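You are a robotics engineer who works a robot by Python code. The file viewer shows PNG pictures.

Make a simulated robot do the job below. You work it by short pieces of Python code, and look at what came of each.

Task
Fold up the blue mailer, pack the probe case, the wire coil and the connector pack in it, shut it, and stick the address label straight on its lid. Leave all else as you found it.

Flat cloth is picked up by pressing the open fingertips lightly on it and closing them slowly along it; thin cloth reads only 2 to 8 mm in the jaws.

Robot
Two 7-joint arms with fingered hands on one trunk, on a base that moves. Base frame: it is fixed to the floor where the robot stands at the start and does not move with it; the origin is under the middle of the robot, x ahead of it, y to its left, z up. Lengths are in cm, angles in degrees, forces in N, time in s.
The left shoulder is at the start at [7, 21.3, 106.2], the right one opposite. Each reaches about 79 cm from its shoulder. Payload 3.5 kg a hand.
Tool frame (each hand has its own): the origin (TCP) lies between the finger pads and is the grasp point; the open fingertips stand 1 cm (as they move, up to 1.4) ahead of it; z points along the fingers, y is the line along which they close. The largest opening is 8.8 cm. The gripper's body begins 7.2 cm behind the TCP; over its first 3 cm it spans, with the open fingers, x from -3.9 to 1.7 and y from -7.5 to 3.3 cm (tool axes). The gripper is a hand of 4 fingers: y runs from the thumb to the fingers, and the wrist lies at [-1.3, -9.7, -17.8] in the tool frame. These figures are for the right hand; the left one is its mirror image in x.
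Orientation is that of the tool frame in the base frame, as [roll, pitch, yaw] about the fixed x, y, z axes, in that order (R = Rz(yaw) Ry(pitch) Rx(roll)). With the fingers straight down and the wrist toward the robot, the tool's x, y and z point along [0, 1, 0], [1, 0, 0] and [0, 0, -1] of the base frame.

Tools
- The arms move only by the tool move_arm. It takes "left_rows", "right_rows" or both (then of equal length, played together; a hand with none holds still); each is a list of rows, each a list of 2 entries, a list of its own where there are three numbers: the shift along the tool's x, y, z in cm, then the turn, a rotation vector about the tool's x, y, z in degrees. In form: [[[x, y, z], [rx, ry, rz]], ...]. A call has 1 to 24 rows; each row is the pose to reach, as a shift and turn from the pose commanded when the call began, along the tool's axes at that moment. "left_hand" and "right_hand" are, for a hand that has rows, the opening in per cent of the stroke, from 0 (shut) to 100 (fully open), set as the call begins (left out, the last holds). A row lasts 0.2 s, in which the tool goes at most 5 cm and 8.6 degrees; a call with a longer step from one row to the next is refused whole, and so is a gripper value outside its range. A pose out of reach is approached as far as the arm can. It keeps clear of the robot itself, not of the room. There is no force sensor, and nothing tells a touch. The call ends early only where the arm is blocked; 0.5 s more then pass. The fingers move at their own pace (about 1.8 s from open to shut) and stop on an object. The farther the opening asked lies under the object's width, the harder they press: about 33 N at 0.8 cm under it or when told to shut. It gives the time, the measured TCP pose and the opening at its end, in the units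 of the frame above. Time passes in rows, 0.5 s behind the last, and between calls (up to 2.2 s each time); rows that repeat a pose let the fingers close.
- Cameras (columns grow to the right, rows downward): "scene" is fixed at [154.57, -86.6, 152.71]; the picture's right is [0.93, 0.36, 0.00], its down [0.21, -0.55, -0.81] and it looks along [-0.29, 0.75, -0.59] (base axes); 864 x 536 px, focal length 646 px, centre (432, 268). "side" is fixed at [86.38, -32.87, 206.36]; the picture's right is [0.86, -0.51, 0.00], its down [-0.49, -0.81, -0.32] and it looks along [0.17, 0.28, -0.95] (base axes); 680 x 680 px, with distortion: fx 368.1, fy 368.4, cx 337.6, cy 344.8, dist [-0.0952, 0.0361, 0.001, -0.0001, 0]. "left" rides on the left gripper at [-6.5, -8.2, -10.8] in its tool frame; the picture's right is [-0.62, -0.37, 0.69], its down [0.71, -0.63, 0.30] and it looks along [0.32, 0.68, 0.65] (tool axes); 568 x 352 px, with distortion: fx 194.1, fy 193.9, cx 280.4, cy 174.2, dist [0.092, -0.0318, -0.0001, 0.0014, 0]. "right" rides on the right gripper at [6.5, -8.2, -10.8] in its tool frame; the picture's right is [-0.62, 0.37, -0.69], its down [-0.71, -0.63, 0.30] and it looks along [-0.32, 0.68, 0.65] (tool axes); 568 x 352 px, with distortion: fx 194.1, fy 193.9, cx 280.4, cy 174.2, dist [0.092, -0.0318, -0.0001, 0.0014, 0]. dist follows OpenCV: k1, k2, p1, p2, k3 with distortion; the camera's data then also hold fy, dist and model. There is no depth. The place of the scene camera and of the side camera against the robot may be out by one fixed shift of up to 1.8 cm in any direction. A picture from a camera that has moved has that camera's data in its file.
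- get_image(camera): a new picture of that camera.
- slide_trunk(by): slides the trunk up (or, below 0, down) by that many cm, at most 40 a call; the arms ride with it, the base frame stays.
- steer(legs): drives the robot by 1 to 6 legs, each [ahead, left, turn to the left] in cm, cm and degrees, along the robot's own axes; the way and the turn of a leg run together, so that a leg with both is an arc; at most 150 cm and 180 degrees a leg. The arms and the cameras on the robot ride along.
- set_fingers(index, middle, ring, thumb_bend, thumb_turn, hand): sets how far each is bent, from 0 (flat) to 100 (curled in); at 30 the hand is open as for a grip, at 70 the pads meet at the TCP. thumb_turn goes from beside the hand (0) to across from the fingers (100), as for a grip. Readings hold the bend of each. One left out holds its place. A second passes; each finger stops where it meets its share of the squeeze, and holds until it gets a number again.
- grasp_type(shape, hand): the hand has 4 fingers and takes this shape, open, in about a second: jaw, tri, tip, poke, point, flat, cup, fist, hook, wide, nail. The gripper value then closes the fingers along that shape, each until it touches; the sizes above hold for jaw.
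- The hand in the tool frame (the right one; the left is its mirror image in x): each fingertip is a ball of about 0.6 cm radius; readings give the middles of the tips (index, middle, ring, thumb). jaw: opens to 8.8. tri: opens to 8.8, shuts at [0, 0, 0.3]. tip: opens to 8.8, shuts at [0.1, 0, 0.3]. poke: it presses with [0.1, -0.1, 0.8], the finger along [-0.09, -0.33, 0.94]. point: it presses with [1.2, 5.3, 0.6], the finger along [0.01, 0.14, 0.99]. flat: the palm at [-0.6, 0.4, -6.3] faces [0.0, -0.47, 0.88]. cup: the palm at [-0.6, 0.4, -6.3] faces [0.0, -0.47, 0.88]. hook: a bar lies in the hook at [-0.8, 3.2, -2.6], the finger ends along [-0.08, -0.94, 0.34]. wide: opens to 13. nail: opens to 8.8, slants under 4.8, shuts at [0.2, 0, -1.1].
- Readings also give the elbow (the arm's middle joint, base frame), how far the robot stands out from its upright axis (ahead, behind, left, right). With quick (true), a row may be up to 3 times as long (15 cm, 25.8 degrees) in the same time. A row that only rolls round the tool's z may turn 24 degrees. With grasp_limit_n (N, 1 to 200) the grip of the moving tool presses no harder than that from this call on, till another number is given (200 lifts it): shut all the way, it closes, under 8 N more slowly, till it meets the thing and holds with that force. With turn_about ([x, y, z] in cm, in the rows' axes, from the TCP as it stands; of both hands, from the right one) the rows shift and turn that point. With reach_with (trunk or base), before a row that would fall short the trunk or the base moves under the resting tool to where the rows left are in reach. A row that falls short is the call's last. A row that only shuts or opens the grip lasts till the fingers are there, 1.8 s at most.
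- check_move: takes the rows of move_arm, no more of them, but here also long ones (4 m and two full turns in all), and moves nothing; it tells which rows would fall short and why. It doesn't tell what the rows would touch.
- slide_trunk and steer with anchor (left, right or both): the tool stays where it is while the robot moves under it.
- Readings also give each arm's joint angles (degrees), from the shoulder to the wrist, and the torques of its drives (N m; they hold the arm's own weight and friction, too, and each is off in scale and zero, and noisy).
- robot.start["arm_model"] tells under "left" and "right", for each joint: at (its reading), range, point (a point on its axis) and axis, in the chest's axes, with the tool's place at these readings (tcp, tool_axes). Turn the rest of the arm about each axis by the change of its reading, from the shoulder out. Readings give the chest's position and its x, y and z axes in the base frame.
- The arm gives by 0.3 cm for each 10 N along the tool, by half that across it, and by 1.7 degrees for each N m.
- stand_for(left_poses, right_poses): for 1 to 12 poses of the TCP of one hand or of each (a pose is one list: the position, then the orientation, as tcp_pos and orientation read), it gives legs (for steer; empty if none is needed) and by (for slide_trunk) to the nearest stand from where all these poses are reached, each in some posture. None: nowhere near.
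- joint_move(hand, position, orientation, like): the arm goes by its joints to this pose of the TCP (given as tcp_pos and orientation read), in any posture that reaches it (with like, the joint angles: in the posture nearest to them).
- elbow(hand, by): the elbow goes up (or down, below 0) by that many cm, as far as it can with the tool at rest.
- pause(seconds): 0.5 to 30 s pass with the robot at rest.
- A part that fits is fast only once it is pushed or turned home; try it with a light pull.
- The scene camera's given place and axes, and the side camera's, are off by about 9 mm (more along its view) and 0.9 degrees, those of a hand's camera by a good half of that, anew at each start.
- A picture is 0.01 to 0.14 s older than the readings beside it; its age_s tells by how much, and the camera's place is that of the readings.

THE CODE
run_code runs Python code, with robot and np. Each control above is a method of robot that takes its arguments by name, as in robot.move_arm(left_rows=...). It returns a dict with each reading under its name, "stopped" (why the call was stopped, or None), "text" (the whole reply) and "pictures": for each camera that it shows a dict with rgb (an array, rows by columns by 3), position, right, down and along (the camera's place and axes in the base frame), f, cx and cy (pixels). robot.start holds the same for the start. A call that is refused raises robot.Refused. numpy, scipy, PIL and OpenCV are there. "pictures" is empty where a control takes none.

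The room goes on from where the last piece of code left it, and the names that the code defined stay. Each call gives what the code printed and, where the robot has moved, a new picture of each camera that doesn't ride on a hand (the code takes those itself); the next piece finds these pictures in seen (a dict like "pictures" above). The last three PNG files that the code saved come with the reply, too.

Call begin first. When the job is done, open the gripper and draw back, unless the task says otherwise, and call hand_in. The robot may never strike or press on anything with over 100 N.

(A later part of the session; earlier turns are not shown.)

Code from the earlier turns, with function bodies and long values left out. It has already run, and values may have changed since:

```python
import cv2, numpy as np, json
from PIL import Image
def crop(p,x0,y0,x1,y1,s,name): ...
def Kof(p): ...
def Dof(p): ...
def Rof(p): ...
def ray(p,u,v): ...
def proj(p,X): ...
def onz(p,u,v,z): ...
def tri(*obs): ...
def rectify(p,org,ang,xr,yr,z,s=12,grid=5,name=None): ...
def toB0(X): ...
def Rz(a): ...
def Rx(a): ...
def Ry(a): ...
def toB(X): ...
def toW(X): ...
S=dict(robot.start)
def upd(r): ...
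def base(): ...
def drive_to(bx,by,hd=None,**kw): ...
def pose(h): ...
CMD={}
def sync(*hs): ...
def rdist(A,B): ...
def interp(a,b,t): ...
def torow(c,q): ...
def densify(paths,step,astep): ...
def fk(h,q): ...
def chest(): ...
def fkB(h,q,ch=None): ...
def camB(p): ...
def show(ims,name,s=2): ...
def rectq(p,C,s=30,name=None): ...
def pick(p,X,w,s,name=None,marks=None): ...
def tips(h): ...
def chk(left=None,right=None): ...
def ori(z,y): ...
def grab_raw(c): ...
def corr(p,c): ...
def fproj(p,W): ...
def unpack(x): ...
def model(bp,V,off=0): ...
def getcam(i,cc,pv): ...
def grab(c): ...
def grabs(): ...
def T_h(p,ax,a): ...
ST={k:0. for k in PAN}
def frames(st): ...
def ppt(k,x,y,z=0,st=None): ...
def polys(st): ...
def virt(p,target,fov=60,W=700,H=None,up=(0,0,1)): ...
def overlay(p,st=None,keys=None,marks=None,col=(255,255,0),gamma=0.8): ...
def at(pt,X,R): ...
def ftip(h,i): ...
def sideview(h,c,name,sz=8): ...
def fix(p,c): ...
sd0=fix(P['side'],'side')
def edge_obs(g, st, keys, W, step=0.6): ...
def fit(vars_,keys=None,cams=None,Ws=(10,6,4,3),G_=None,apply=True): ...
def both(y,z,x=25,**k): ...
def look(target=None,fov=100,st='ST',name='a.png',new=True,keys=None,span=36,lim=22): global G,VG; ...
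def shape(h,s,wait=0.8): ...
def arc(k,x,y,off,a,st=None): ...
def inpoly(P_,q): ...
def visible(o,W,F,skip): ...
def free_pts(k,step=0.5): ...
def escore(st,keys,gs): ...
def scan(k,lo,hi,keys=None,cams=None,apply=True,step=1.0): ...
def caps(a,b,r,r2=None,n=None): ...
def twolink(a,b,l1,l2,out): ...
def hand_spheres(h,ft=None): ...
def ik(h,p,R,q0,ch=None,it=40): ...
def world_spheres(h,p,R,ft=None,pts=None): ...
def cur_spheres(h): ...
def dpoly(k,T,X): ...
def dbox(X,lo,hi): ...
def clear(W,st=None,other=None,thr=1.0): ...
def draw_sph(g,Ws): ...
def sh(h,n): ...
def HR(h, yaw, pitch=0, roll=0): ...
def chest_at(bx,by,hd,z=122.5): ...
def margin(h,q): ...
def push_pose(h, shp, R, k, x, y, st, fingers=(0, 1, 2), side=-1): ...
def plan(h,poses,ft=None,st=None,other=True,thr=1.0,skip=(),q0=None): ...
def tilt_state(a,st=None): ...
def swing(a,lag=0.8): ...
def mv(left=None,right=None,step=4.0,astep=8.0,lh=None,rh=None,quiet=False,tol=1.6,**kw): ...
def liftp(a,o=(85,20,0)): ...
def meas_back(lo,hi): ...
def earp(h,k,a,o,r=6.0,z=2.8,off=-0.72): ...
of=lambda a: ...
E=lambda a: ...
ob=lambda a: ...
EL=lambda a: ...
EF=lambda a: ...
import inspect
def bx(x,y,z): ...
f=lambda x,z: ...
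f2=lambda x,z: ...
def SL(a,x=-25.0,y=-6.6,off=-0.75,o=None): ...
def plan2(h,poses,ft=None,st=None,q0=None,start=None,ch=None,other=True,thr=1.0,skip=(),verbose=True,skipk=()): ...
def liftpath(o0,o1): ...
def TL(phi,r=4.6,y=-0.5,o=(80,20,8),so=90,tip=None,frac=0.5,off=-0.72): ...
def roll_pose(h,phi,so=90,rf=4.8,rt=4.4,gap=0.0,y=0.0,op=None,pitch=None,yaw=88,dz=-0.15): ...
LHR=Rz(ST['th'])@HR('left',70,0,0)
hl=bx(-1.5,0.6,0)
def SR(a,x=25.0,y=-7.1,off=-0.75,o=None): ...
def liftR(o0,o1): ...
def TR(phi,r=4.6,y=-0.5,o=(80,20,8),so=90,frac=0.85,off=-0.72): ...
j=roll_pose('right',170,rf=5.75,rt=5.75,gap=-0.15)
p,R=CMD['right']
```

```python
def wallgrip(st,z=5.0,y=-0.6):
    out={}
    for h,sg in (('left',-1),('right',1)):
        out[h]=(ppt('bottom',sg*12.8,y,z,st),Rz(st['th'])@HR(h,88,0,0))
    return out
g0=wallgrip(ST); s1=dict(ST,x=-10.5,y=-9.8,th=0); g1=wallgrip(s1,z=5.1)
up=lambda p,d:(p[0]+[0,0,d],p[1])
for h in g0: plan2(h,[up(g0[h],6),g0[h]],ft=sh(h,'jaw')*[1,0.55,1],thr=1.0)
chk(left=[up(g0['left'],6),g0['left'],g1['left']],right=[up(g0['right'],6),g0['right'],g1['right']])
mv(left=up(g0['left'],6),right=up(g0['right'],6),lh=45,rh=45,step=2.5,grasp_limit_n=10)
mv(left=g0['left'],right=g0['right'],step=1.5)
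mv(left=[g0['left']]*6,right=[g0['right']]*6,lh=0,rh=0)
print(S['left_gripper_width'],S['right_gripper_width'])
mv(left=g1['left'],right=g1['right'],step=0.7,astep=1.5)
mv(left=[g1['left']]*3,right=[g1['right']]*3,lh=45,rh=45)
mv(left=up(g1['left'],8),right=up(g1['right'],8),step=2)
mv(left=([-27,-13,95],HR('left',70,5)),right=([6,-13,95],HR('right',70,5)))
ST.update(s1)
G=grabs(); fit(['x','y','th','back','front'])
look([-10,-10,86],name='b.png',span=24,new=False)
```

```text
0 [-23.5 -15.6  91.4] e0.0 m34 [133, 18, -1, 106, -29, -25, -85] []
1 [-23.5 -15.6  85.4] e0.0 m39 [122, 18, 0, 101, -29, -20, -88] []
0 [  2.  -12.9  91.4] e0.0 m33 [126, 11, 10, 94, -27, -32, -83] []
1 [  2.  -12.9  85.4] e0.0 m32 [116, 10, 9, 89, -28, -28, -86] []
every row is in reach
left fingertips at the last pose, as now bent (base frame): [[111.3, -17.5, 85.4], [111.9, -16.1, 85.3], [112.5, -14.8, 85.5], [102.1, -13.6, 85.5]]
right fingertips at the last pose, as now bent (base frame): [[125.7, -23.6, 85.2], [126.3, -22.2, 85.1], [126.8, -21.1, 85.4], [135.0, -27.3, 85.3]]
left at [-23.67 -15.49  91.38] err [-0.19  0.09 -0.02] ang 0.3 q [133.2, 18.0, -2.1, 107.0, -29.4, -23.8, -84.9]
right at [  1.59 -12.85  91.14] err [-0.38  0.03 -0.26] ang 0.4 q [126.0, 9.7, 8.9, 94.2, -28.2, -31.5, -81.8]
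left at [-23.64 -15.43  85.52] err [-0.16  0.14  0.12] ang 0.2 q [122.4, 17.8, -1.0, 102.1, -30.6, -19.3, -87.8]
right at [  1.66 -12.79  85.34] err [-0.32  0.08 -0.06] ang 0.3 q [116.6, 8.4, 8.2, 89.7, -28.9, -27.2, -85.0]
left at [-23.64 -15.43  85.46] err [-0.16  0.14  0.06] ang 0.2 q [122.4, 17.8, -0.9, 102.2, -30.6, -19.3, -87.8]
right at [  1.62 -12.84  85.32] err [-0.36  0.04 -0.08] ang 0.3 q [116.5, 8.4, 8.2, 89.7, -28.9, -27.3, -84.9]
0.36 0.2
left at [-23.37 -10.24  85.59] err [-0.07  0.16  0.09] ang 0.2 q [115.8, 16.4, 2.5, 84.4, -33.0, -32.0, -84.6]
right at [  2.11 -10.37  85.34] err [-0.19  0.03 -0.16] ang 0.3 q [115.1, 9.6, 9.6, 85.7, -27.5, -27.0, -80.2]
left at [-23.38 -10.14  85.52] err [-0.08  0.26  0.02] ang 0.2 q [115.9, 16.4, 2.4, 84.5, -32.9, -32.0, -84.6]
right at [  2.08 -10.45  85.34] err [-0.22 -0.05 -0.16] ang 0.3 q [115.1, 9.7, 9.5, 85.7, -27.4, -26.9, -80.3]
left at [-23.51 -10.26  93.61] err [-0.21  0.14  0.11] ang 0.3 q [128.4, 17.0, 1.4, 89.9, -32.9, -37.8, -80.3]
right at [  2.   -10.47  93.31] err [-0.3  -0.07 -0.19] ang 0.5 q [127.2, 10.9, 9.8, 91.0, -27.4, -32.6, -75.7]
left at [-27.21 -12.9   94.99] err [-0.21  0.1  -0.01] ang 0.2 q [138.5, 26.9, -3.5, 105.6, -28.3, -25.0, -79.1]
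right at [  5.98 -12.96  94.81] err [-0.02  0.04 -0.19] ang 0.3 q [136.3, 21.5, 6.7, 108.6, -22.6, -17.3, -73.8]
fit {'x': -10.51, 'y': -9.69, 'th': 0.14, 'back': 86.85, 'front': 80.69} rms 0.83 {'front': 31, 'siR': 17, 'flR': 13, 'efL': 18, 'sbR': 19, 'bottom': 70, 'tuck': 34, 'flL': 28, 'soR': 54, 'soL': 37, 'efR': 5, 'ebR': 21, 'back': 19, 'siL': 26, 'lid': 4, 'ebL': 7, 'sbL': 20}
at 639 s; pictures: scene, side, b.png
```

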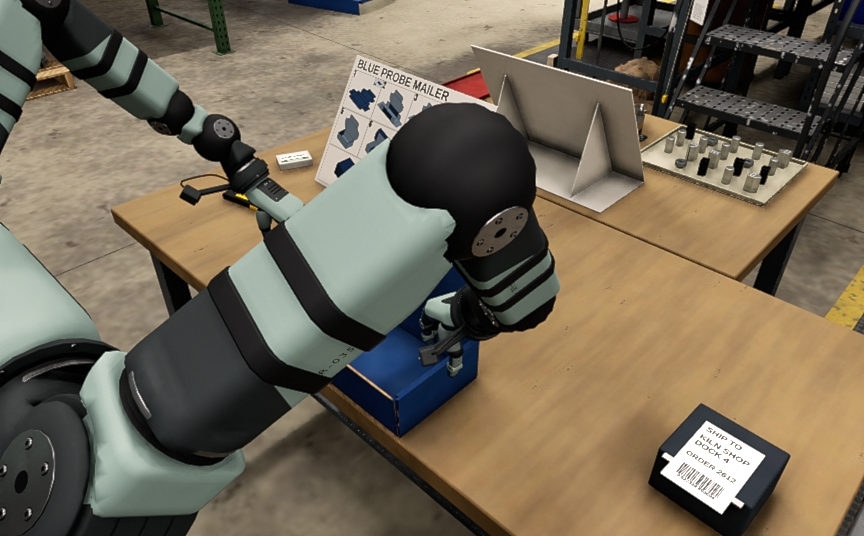

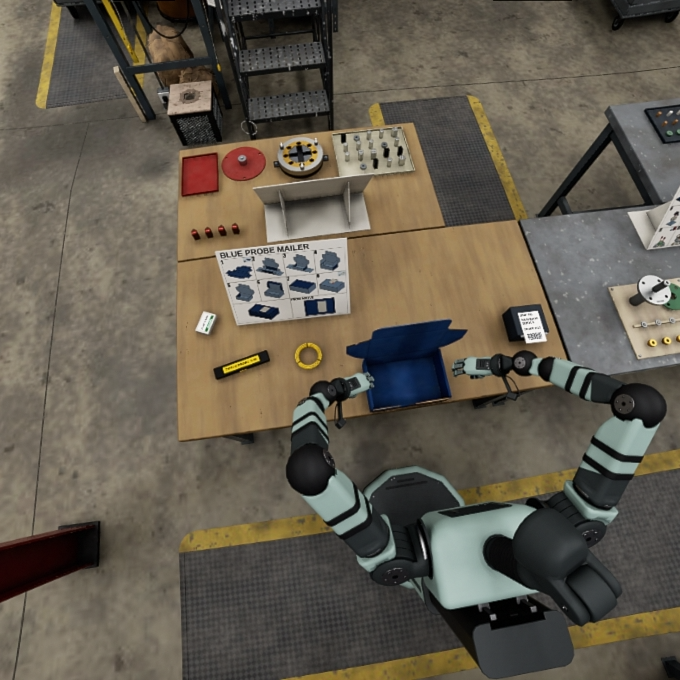

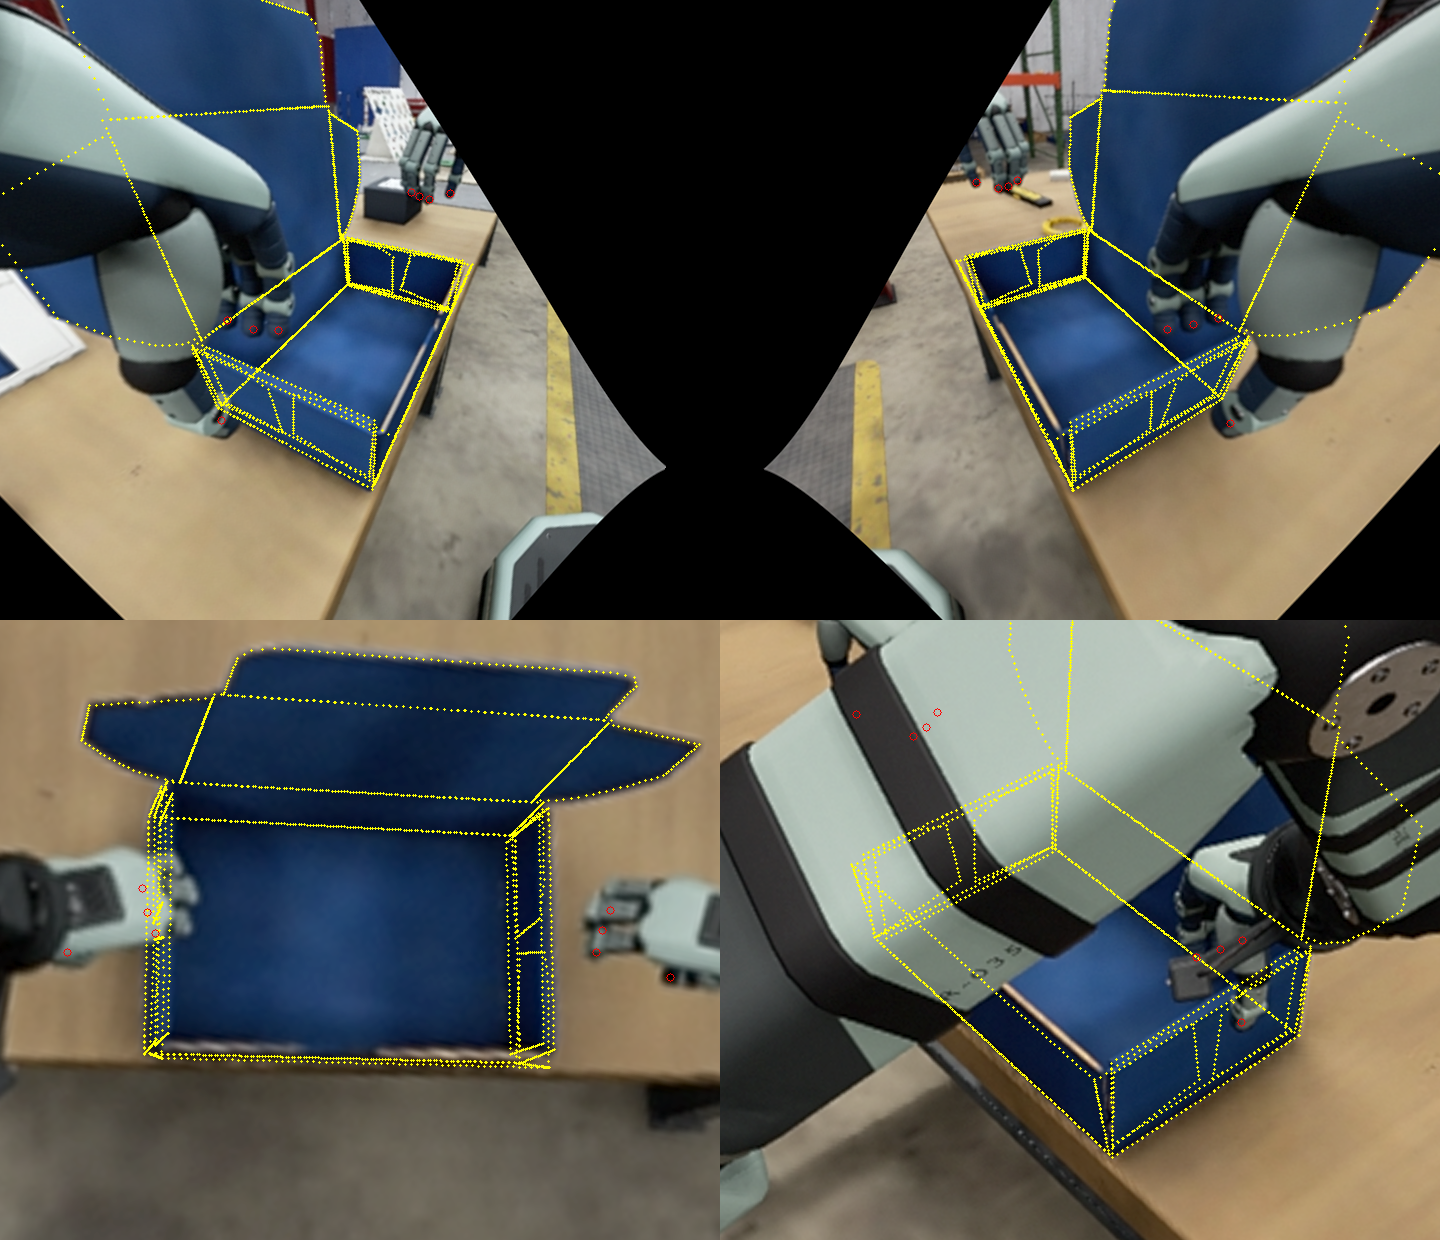

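```python
ST['front']=87.5
mv(left=([-33,-22,100],HR('left',30,5)),right=([8,-26,102],HR('right',50,10)),lh=100,rh=100,grasp_limit_n=200)
drive_to(-36,-58); sync()
print(pose('left')[0],pose('right')[0],chest()[0])
mv(left=([-58,-4,96],HR('left',20,-5)))
G=grabs()
im=rectify(G['side'],(0,0),0,(-90,-30),(-10,35),81.8,s=14,grid=5,name='a.png')
im=rectify(G['left'],(0,0),0,(-90,-30),(-10,35),81.8,s=14,grid=5,name='b.png')
Image.fromarray(G['left']['rgb']).resize((1136,704)).save('c.png')
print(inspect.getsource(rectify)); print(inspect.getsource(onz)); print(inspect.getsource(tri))
```

```text
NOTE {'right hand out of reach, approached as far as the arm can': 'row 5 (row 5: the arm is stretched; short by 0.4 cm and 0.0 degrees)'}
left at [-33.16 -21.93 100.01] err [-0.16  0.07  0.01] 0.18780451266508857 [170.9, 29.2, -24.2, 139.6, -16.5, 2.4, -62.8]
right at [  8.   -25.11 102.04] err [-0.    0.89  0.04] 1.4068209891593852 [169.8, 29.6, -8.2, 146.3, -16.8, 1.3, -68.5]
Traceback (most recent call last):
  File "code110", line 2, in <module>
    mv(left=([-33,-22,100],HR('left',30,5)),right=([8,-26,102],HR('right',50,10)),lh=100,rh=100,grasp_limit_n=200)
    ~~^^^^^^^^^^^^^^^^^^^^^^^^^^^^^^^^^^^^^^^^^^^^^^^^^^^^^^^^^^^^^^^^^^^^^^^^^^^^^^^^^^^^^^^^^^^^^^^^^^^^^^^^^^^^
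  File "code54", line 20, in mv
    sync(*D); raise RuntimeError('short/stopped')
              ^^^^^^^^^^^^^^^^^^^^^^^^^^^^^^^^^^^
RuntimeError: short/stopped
at 641 s; pictures: scene, side
```

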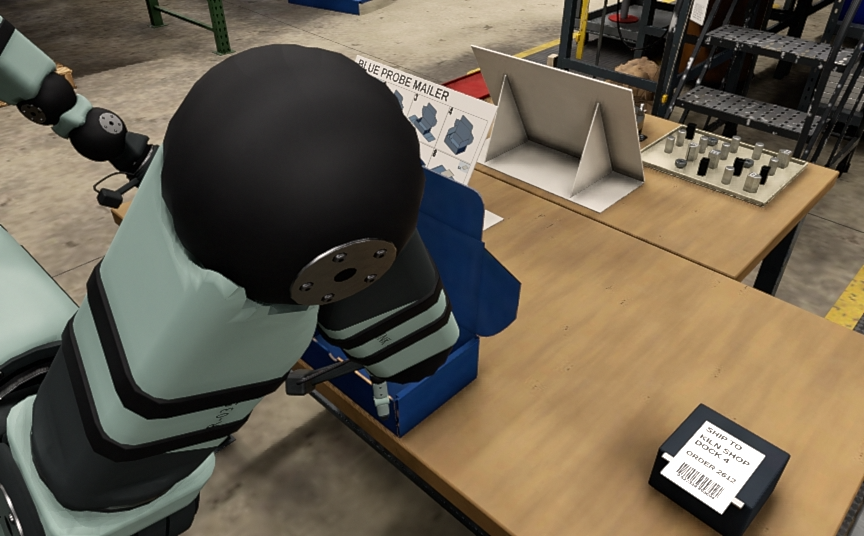

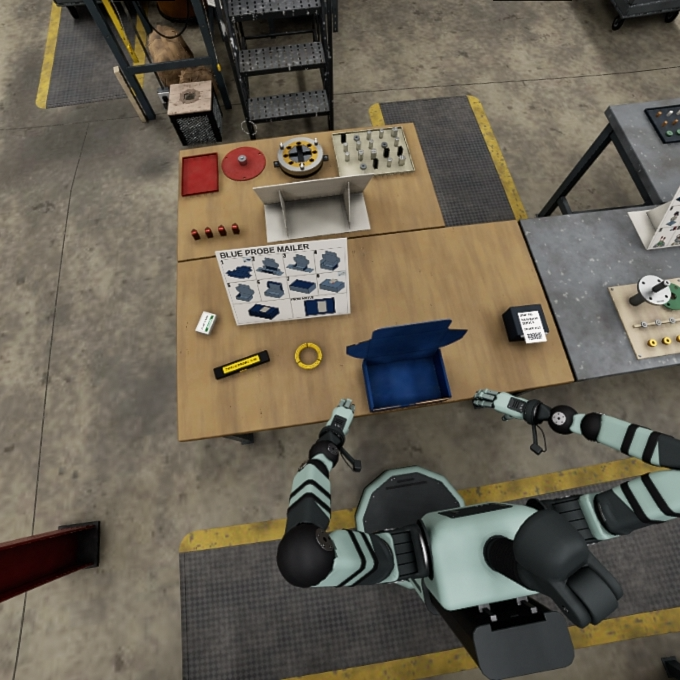

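```python
upd(robot.slide_trunk(by=7,anchor='both')); sync(); print(chest()[0],pose('left')[0],pose('right')[0])
pr=([27,-32,92],HR('right',40,10))
print(plan2('right',[pr])); chk(right=pr)
```

```text
[ -6.96 -60.88 124.1 ] [-33.22 -21.86 100.01] [  7.67 -25.72 101.79]
0 [ 27. -32.  92.] e1.1 m2 [115, 37, -52, 127, -82, 0, -106] []
({'e': np.float64(1.1), 'm': 2, 'el': (127, 142)}, array([ 114.77,   37.05,  -51.65,  127.04,  -81.96,    0.11, -106.39]))
every row is in reach
right fingertips at the last pose, as now bent (base frame): [[143.2, -50.7, 92.7], [144.5, -50.1, 92.8], [145.8, -49.7, 93.1], [146.4, -59.9, 91.1]]
at 643 s; pictures: scene, side
```

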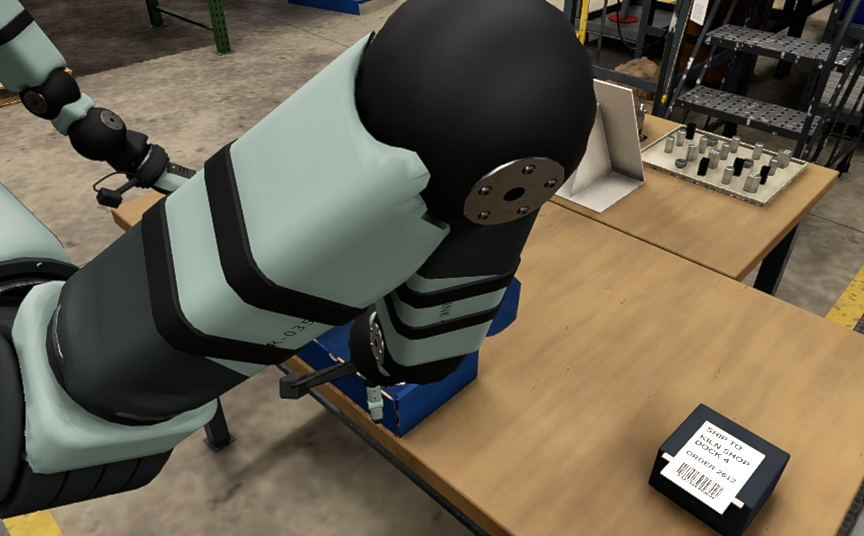

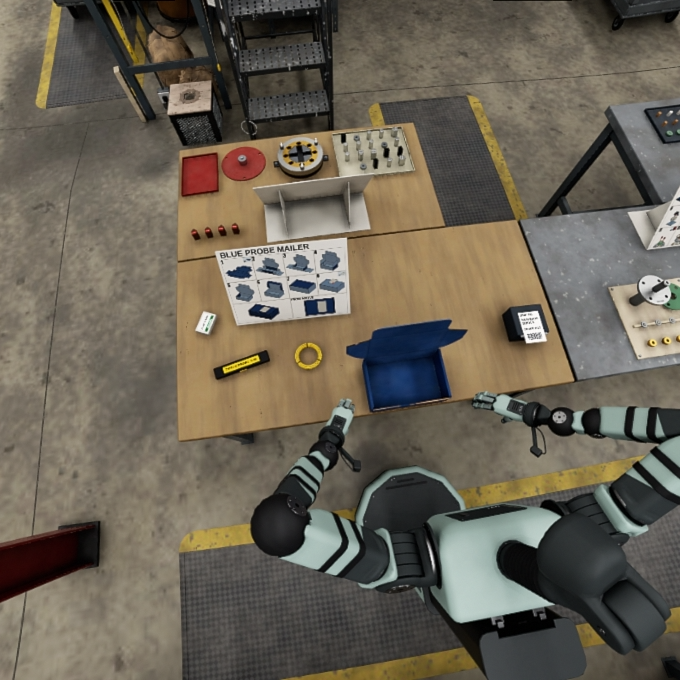

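```python
pr=[([20,-24,97],HR('right',55,10,5)),([30,-30,88],HR('right',55,12,5))]
print(plan2('right',pr)); chk(right=pr)
mv(right=pr,left=([-33,-17,96],HR('left',30,0)))
drive_to(-38,-57); sync()
print(pose('left')[0],pose('right')[0],chest()[0])
pl=([-64,2,93],HR('left',15,-5)); print(plan2('left',[pl])); 
mv(left=pl)
G=grabs()
im=rectify(G['side'],(0,0),0,(-90,-30),(-10,35),81.8,s=14,grid=5,name='a.png')
im=rectify(G['left'],(0,0),0,(-90,-30),(-10,35),81.8,s=14,grid=5,name='b.png')
Image.fromarray(G['left']['rgb']).resize((1136,704)).save('c.png')
```

```text
0 [ 20. -24.  97.] e0.0 m2 [149, 49, -23, 124, -24, -17, -96] []
1 [ 30. -30.  88.] e0.0 m22 [140, 66, -33, 106, -31, -31, -111] []
({'e': np.float64(0.0), 'm': 2, 'el': (106, 142)}, array([ 139.57,   65.67,  -33.28,  106.06,  -31.13,  -30.66, -110.83]))
every row is in reach
right fingertips at the last pose, as now bent (base frame): [[145.7, -50.7, 89.0], [146.8, -49.7, 88.9], [147.9, -49.0, 89.2], [151.1, -58.6, 87.0]]
left at [-32.84 -17.09  96.1 ] err [ 0.16 -0.09  0.1 ] ang 0.3 q [140.3, 31.9, -10.0, 124.6, -16.8, 11.6, -63.2]
right at [ 30.03 -30.33  88.13] err [ 0.03 -0.33  0.13] ang 2.1 q [136.5, 63.5, -36.4, 107.3, -39.3, -27.8, -110.5]
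base [-37.71 -57.28  90.16]
[-63.49  -9.16  96.09] [ -0.61 -22.44  88.31] [-37.72 -52.89 124.47]
0 [-64.   2.  93.] e0.0 m26 [124, 21, 3, 97, -4, 3, -34] []
({'e': np.float64(0.0), 'm': 26, 'el': (96, 117)}, array([123.89,  21.46,   3.25,  96.78,  -3.77,   3.1 , -34.35]))
left at [-63.96   2.09  93.05] err [0.04 0.09 0.05] ang 0.4 q [125.1, 21.6, 2.9, 97.8, -3.5, 3.0, -34.6]
at 650 s; pictures: scene, side, a.png, b.png, c.png
```

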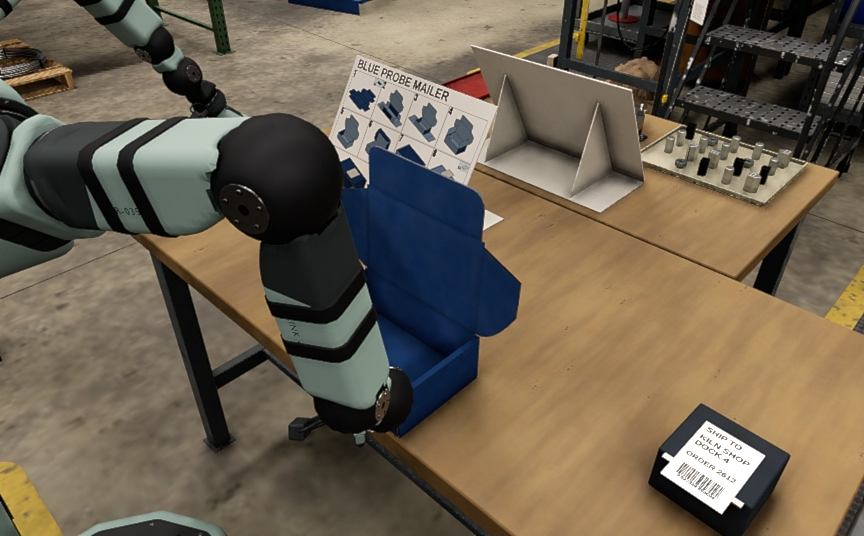

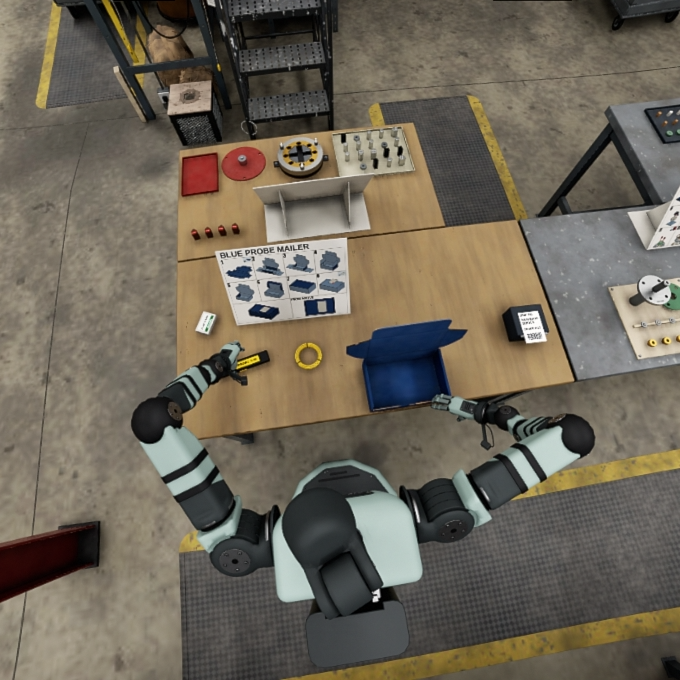

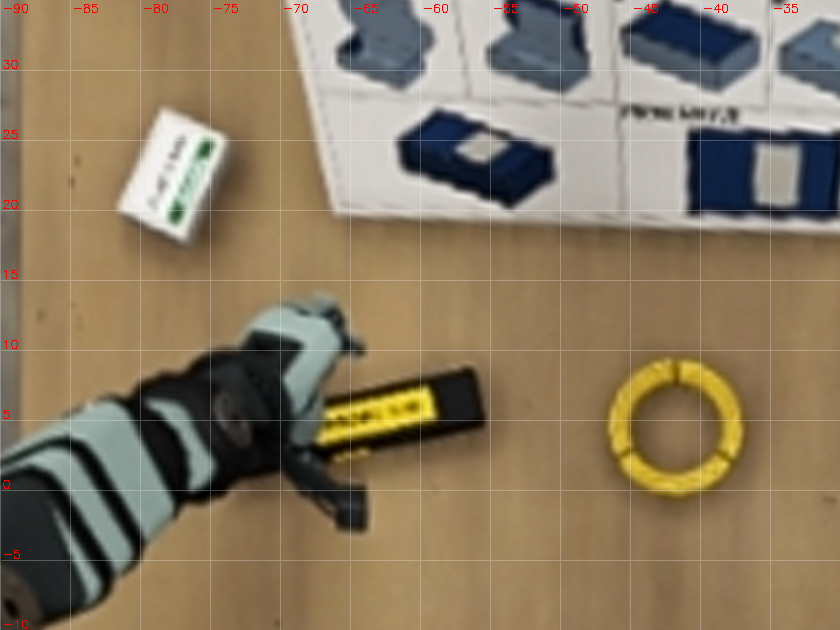

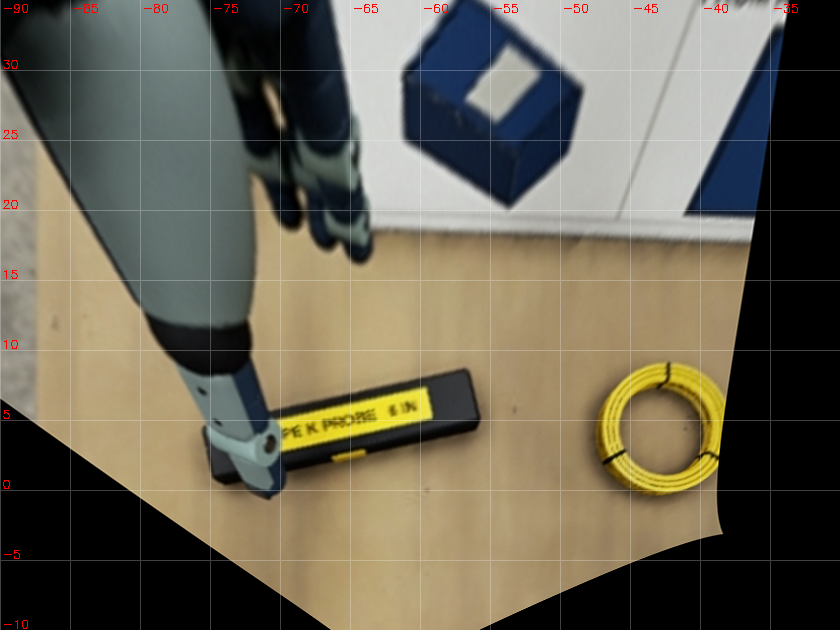

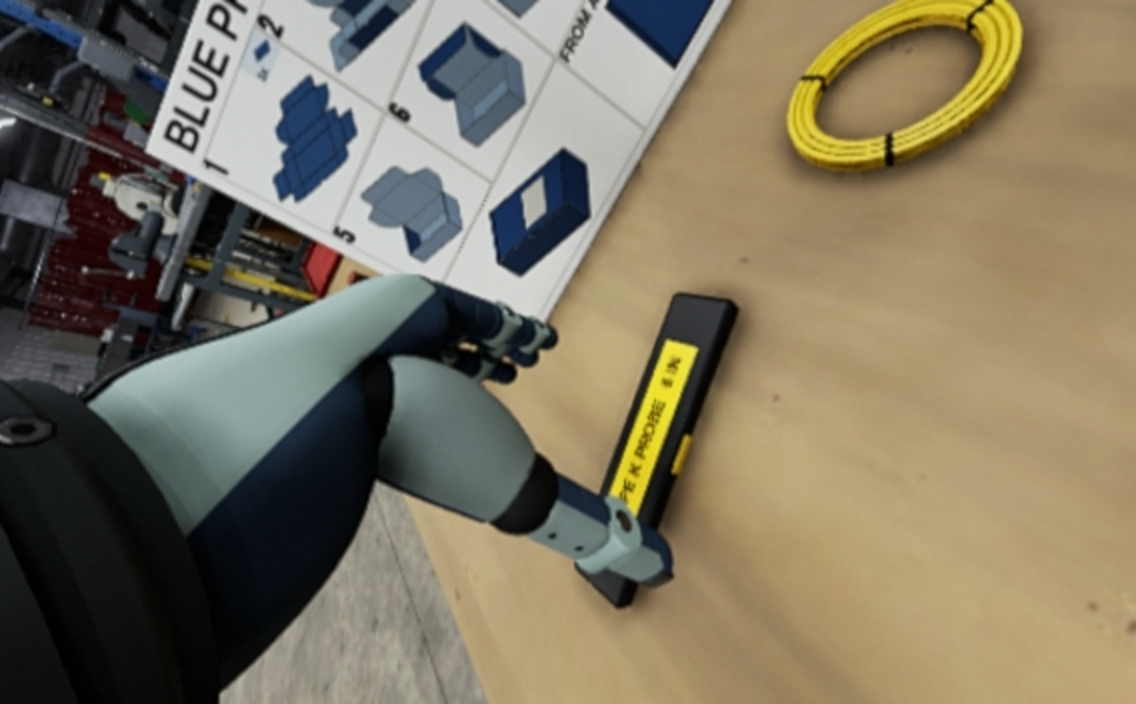

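```python
pr=[([4,-28,88],HR('right',55,12,5))]
chk(right=pr); mv(right=pr)
cc=np.array([-65.5,4.75]); ca=12.2
Rg=Rz(ca)@HR('left',0,0,0); pg=np.r_[cc,0]+Rz(ca)@[1.9,0,0]
print(plan2('left',[(pg+[0,0,86],Rg),(pg+[0,0,81.3],Rg)],ft=sh('left','jaw')*[1,0.75,1]))
mv(left=(pg+[0,0,85.5],Rg),lh=72,step=3)
G=grabs(); fit(['x','y','th'],cams=['side','scene'],apply=False)
rectify(G['left'],cc,ca,(-14,14),(-8,8),81.9,s=30,grid=2,name='a.png')
rectify(sd0,cc,ca,(-14,14),(-8,8),81.9,s=30,grid=2,name='b.png');
```

```text
every row is in reach
right fingertips at the last pose, as now bent (base frame): [[122.5, -38.6, 88.7], [123.7, -37.6, 88.6], [124.7, -36.9, 88.8], [128.1, -46.5, 86.8]]
right at [  4.2  -28.18  88.  ] err [ 0.2  -0.18  0.  ] ang 0.3 q [137.6, 64.9, -49.7, 101.2, -49.2, -36.3, -110.3]
0 [-63.6   5.2  86. ] e0.0 m39 [109, 16, 13, 88, 14, 18, -5] []
1 [-63.6   5.2  81.3] e0.0 m37 [101, 15, 13, 81, 12, 19, -5] [(0.3, 'middle', 'table'), (0.4, 'index', 'table'), (0.5, 'thumb', 'table'), (0.6, 'ring', 'table')]
({'e': np.float64(0.0), 'm': 37, 'el': (80, 95)}, array([100.63,  14.85,  12.79,  80.65,  12.18,  19.37,  -5.29]))
left at [-63.63   5.28  85.41] err [ 0.01  0.13 -0.09] ang 0.4 q [108.5, 15.5, 12.5, 87.7, 14.5, 19.1, -4.6]
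fit {'x': -10.6, 'y': -9.58, 'th': -0.13} rms 0.86 {'siL': 19, 'lid': 5, 'efL': 14, 'bottom': 21, 'tuck': 77, 'ebL': 11, 'flL': 7, 'soR': 8, 'soL': 21, 'sbL': 7, 'back': 9, 'flR': 32, 'ebR': 9}
at 652 s; pictures: scene, side, a.png, b.png
```

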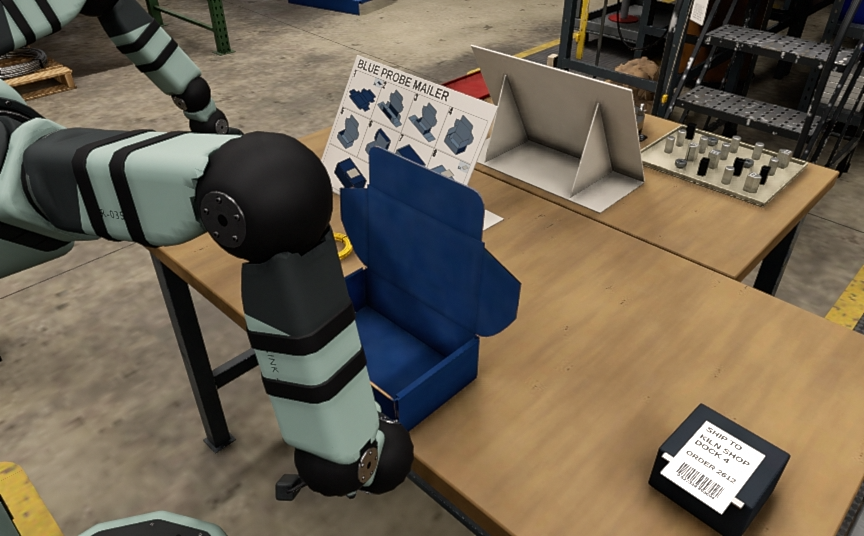

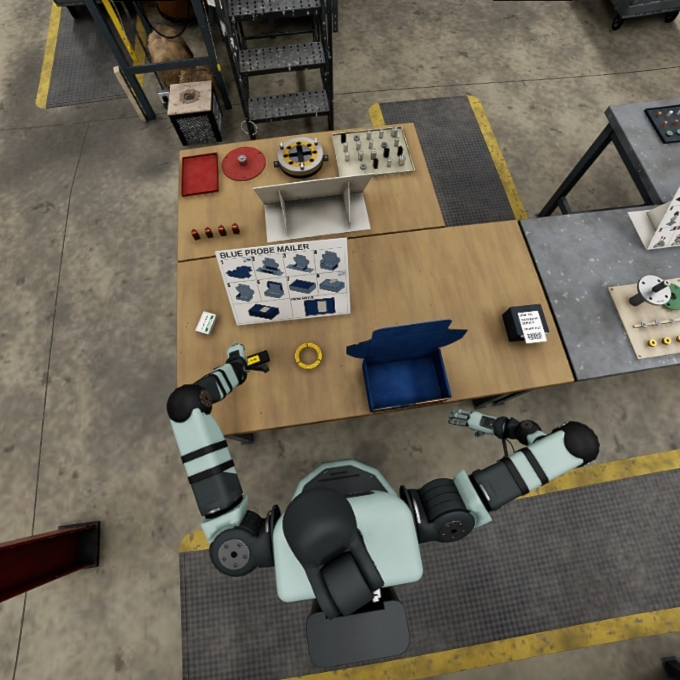

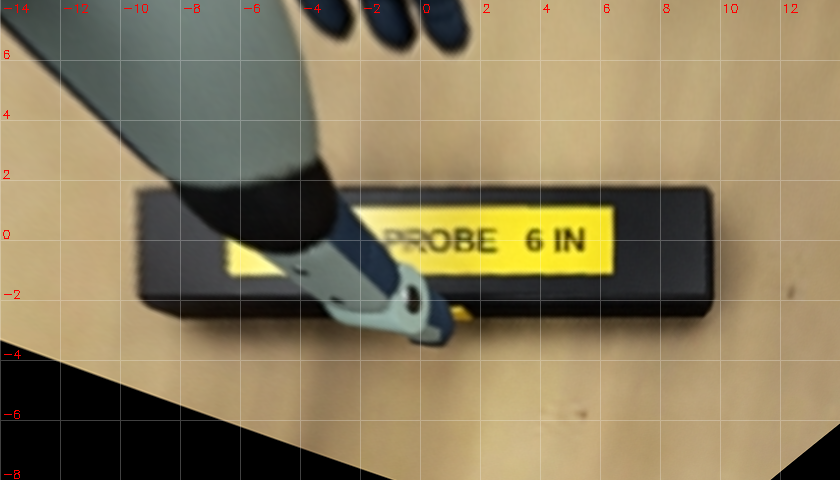

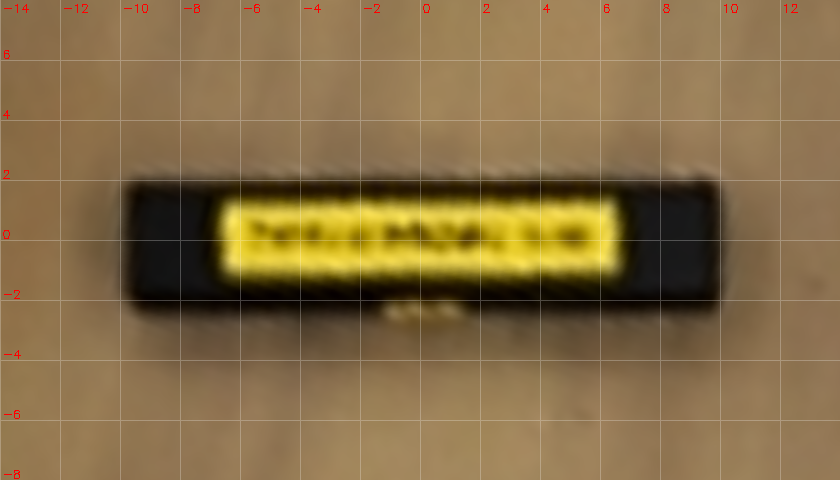

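```python
pg=np.r_[cc,0]+Rz(ca)@[2.15,0.1,0]
mv(left=[(pg+[0,0,82.5],Rg),(pg+[0,0,81.15],Rg)],step=1.0,lh=62)
mv(left=[(pg+[0,0,81.15],Rg)]*6,lh=0,grasp_limit_n=18)
upd(robot.pause(seconds=0.5))
print(S['left_gripper_width'],tips('left').round(2))
mv(left=[(pg+[0,0,84],Rg)],step=0.8)
print(S['left_gripper_width'])
look(pg+[0,0,83],name='a.png',span=16,fov=80,st=None)
```

```text
left at [-63.52   5.48  81.33] err [-0.1   0.18  0.18] ang 0.3 q [100.6, 14.1, 12.6, 80.5, 12.5, 19.6, -4.7]
left at [-63.49   5.46  81.32] err [-0.07  0.16  0.17] ang 0.3 q [100.6, 14.1, 12.7, 80.5, 12.5, 19.6, -4.7]
3.31 [[-63.34   7.77  81.11]
 [-64.94   7.38  80.99]
 [-66.17   7.07  81.4 ]
 [-62.8    2.81  81.13]]
left at [-63.42   5.36  84.11] err [0.   0.06 0.11] ang 0.2 q [105.9, 14.8, 12.4, 85.2, 13.7, 18.7, -4.5]
3.31
at 658 s; pictures: scene, side, a.png
```

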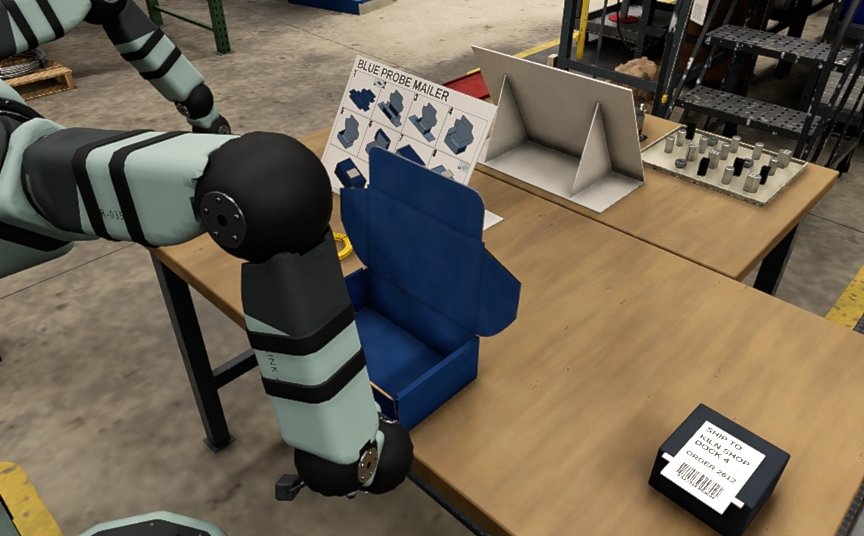

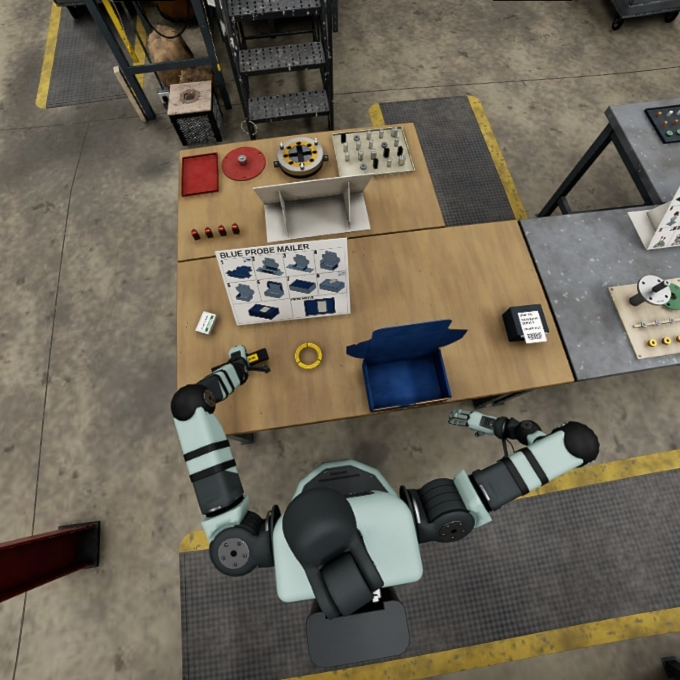

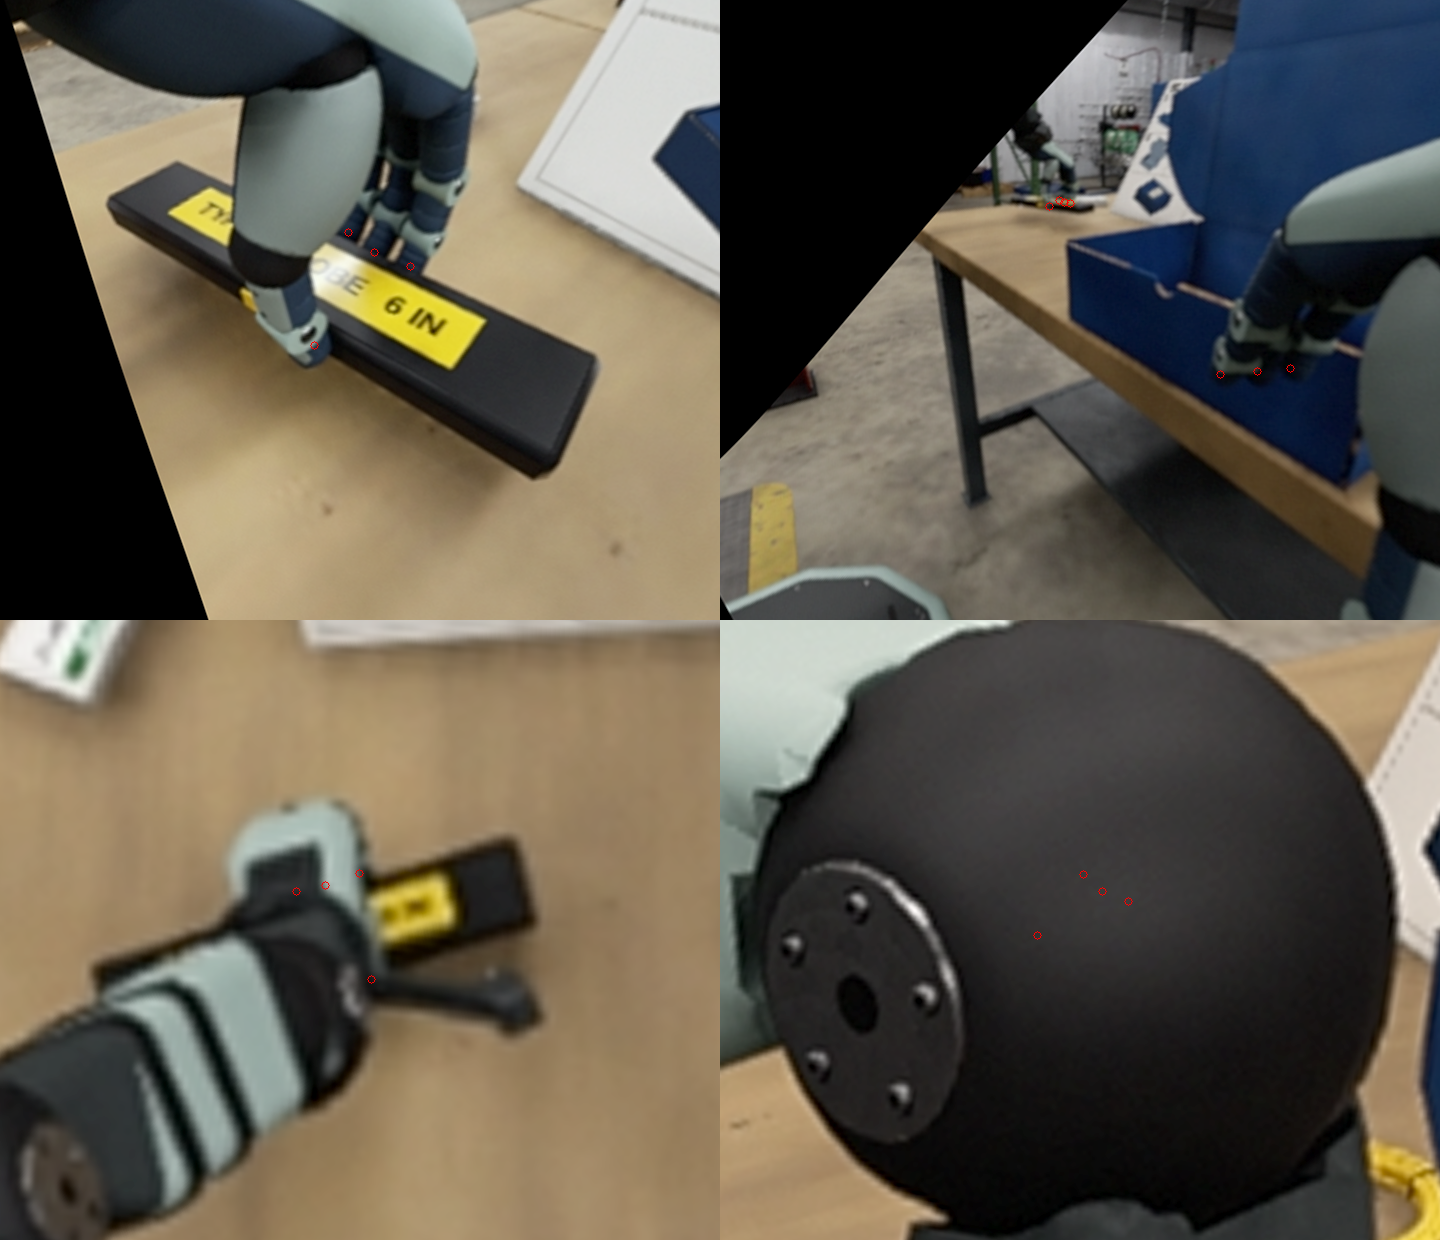

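```python
Rp=Rz(ST['th'])@HR('left',0,0,0)
mv(left=[(pg+[0,0,92],Rg),([-52,-9,93],Rp)],step=2.5,astep=5)
drive_to(-8,-58); sync()
print(pose('left')[0],S['left_gripper_width'])
tp=bx(2.15,2.9,0); tp[2]=0
PP=[(tp+[0,-1.5,93],Rp),(tp+[0,0,86],Rp),(tp+[0,0,81.5],Rp)]
print(plan2('left',PP,thr=1.5)); chk(left=PP)
mv(left=PP[0],step=2.5)
G=grabs(); fit(['x','y','th'],keys=['lid','tuck','flL','flR','soL','soR','back'])
look([-10,-8,86],name='a.png',span=22,new=False)
```

```text
left at [-51.82  -8.96  92.94] err [ 0.18  0.04 -0.06] ang 0.4 q [126.7, 6.7, 22.3, 128.1, 28.0, 36.8, 10.2]
base [ -7.85 -58.12  90.16]
[-22.42  -9.75  92.98] 3.21
0 [-8.4 -8.3 93. ] e0.0 m8 [123, -15, 38, 111, 43, 22, 29] []
1 [-8.4 -6.8 86. ] e0.0 m5 [110, -17, 31, 100, 39, 26, 25] [(1.1, 'middle', 'back'), (1.1, 'middle', 'lid')]
2 [-8.4 -6.8 81.5] e0.0 m3 [101, -19, 27, 93, 37, 28, 23] [(-0.1, 'index', 'bottom'), (-0.0, 'middle', 'bottom'), (0.1, 'thumb', 'bottom'), (0.4, 'index', 'table'), (0.4, 'middle', 'table')]
({'e': np.float64(0.0), 'm': 3, 'el': (92, 124)}, array([101.47, -19.12,  26.51,  92.81,  36.97,  28.06,  23.39]))
every row is in reach
left fingertips at the last pose, as now bent (base frame): [[123.3, -16.1, 81.1], [122.1, -15.6, 81.2], [120.8, -15.1, 81.5], [121.1, -20.5, 81.2]]
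left at [-8.29 -8.38 93.08] err [ 0.08 -0.09  0.08] ang 0.2 q [121.8, -12.9, 39.9, 111.4, 45.3, 22.6, 28.3]
fit {'x': -10.53, 'y': -9.67, 'th': -0.16} rms 0.59 {'soL': 27, 'soR': 33, 'flR': 70, 'flL': 6, 'back': 12, 'lid': 3, 'tuck': 58}
at 667 s; pictures: scene, side, a.png
```

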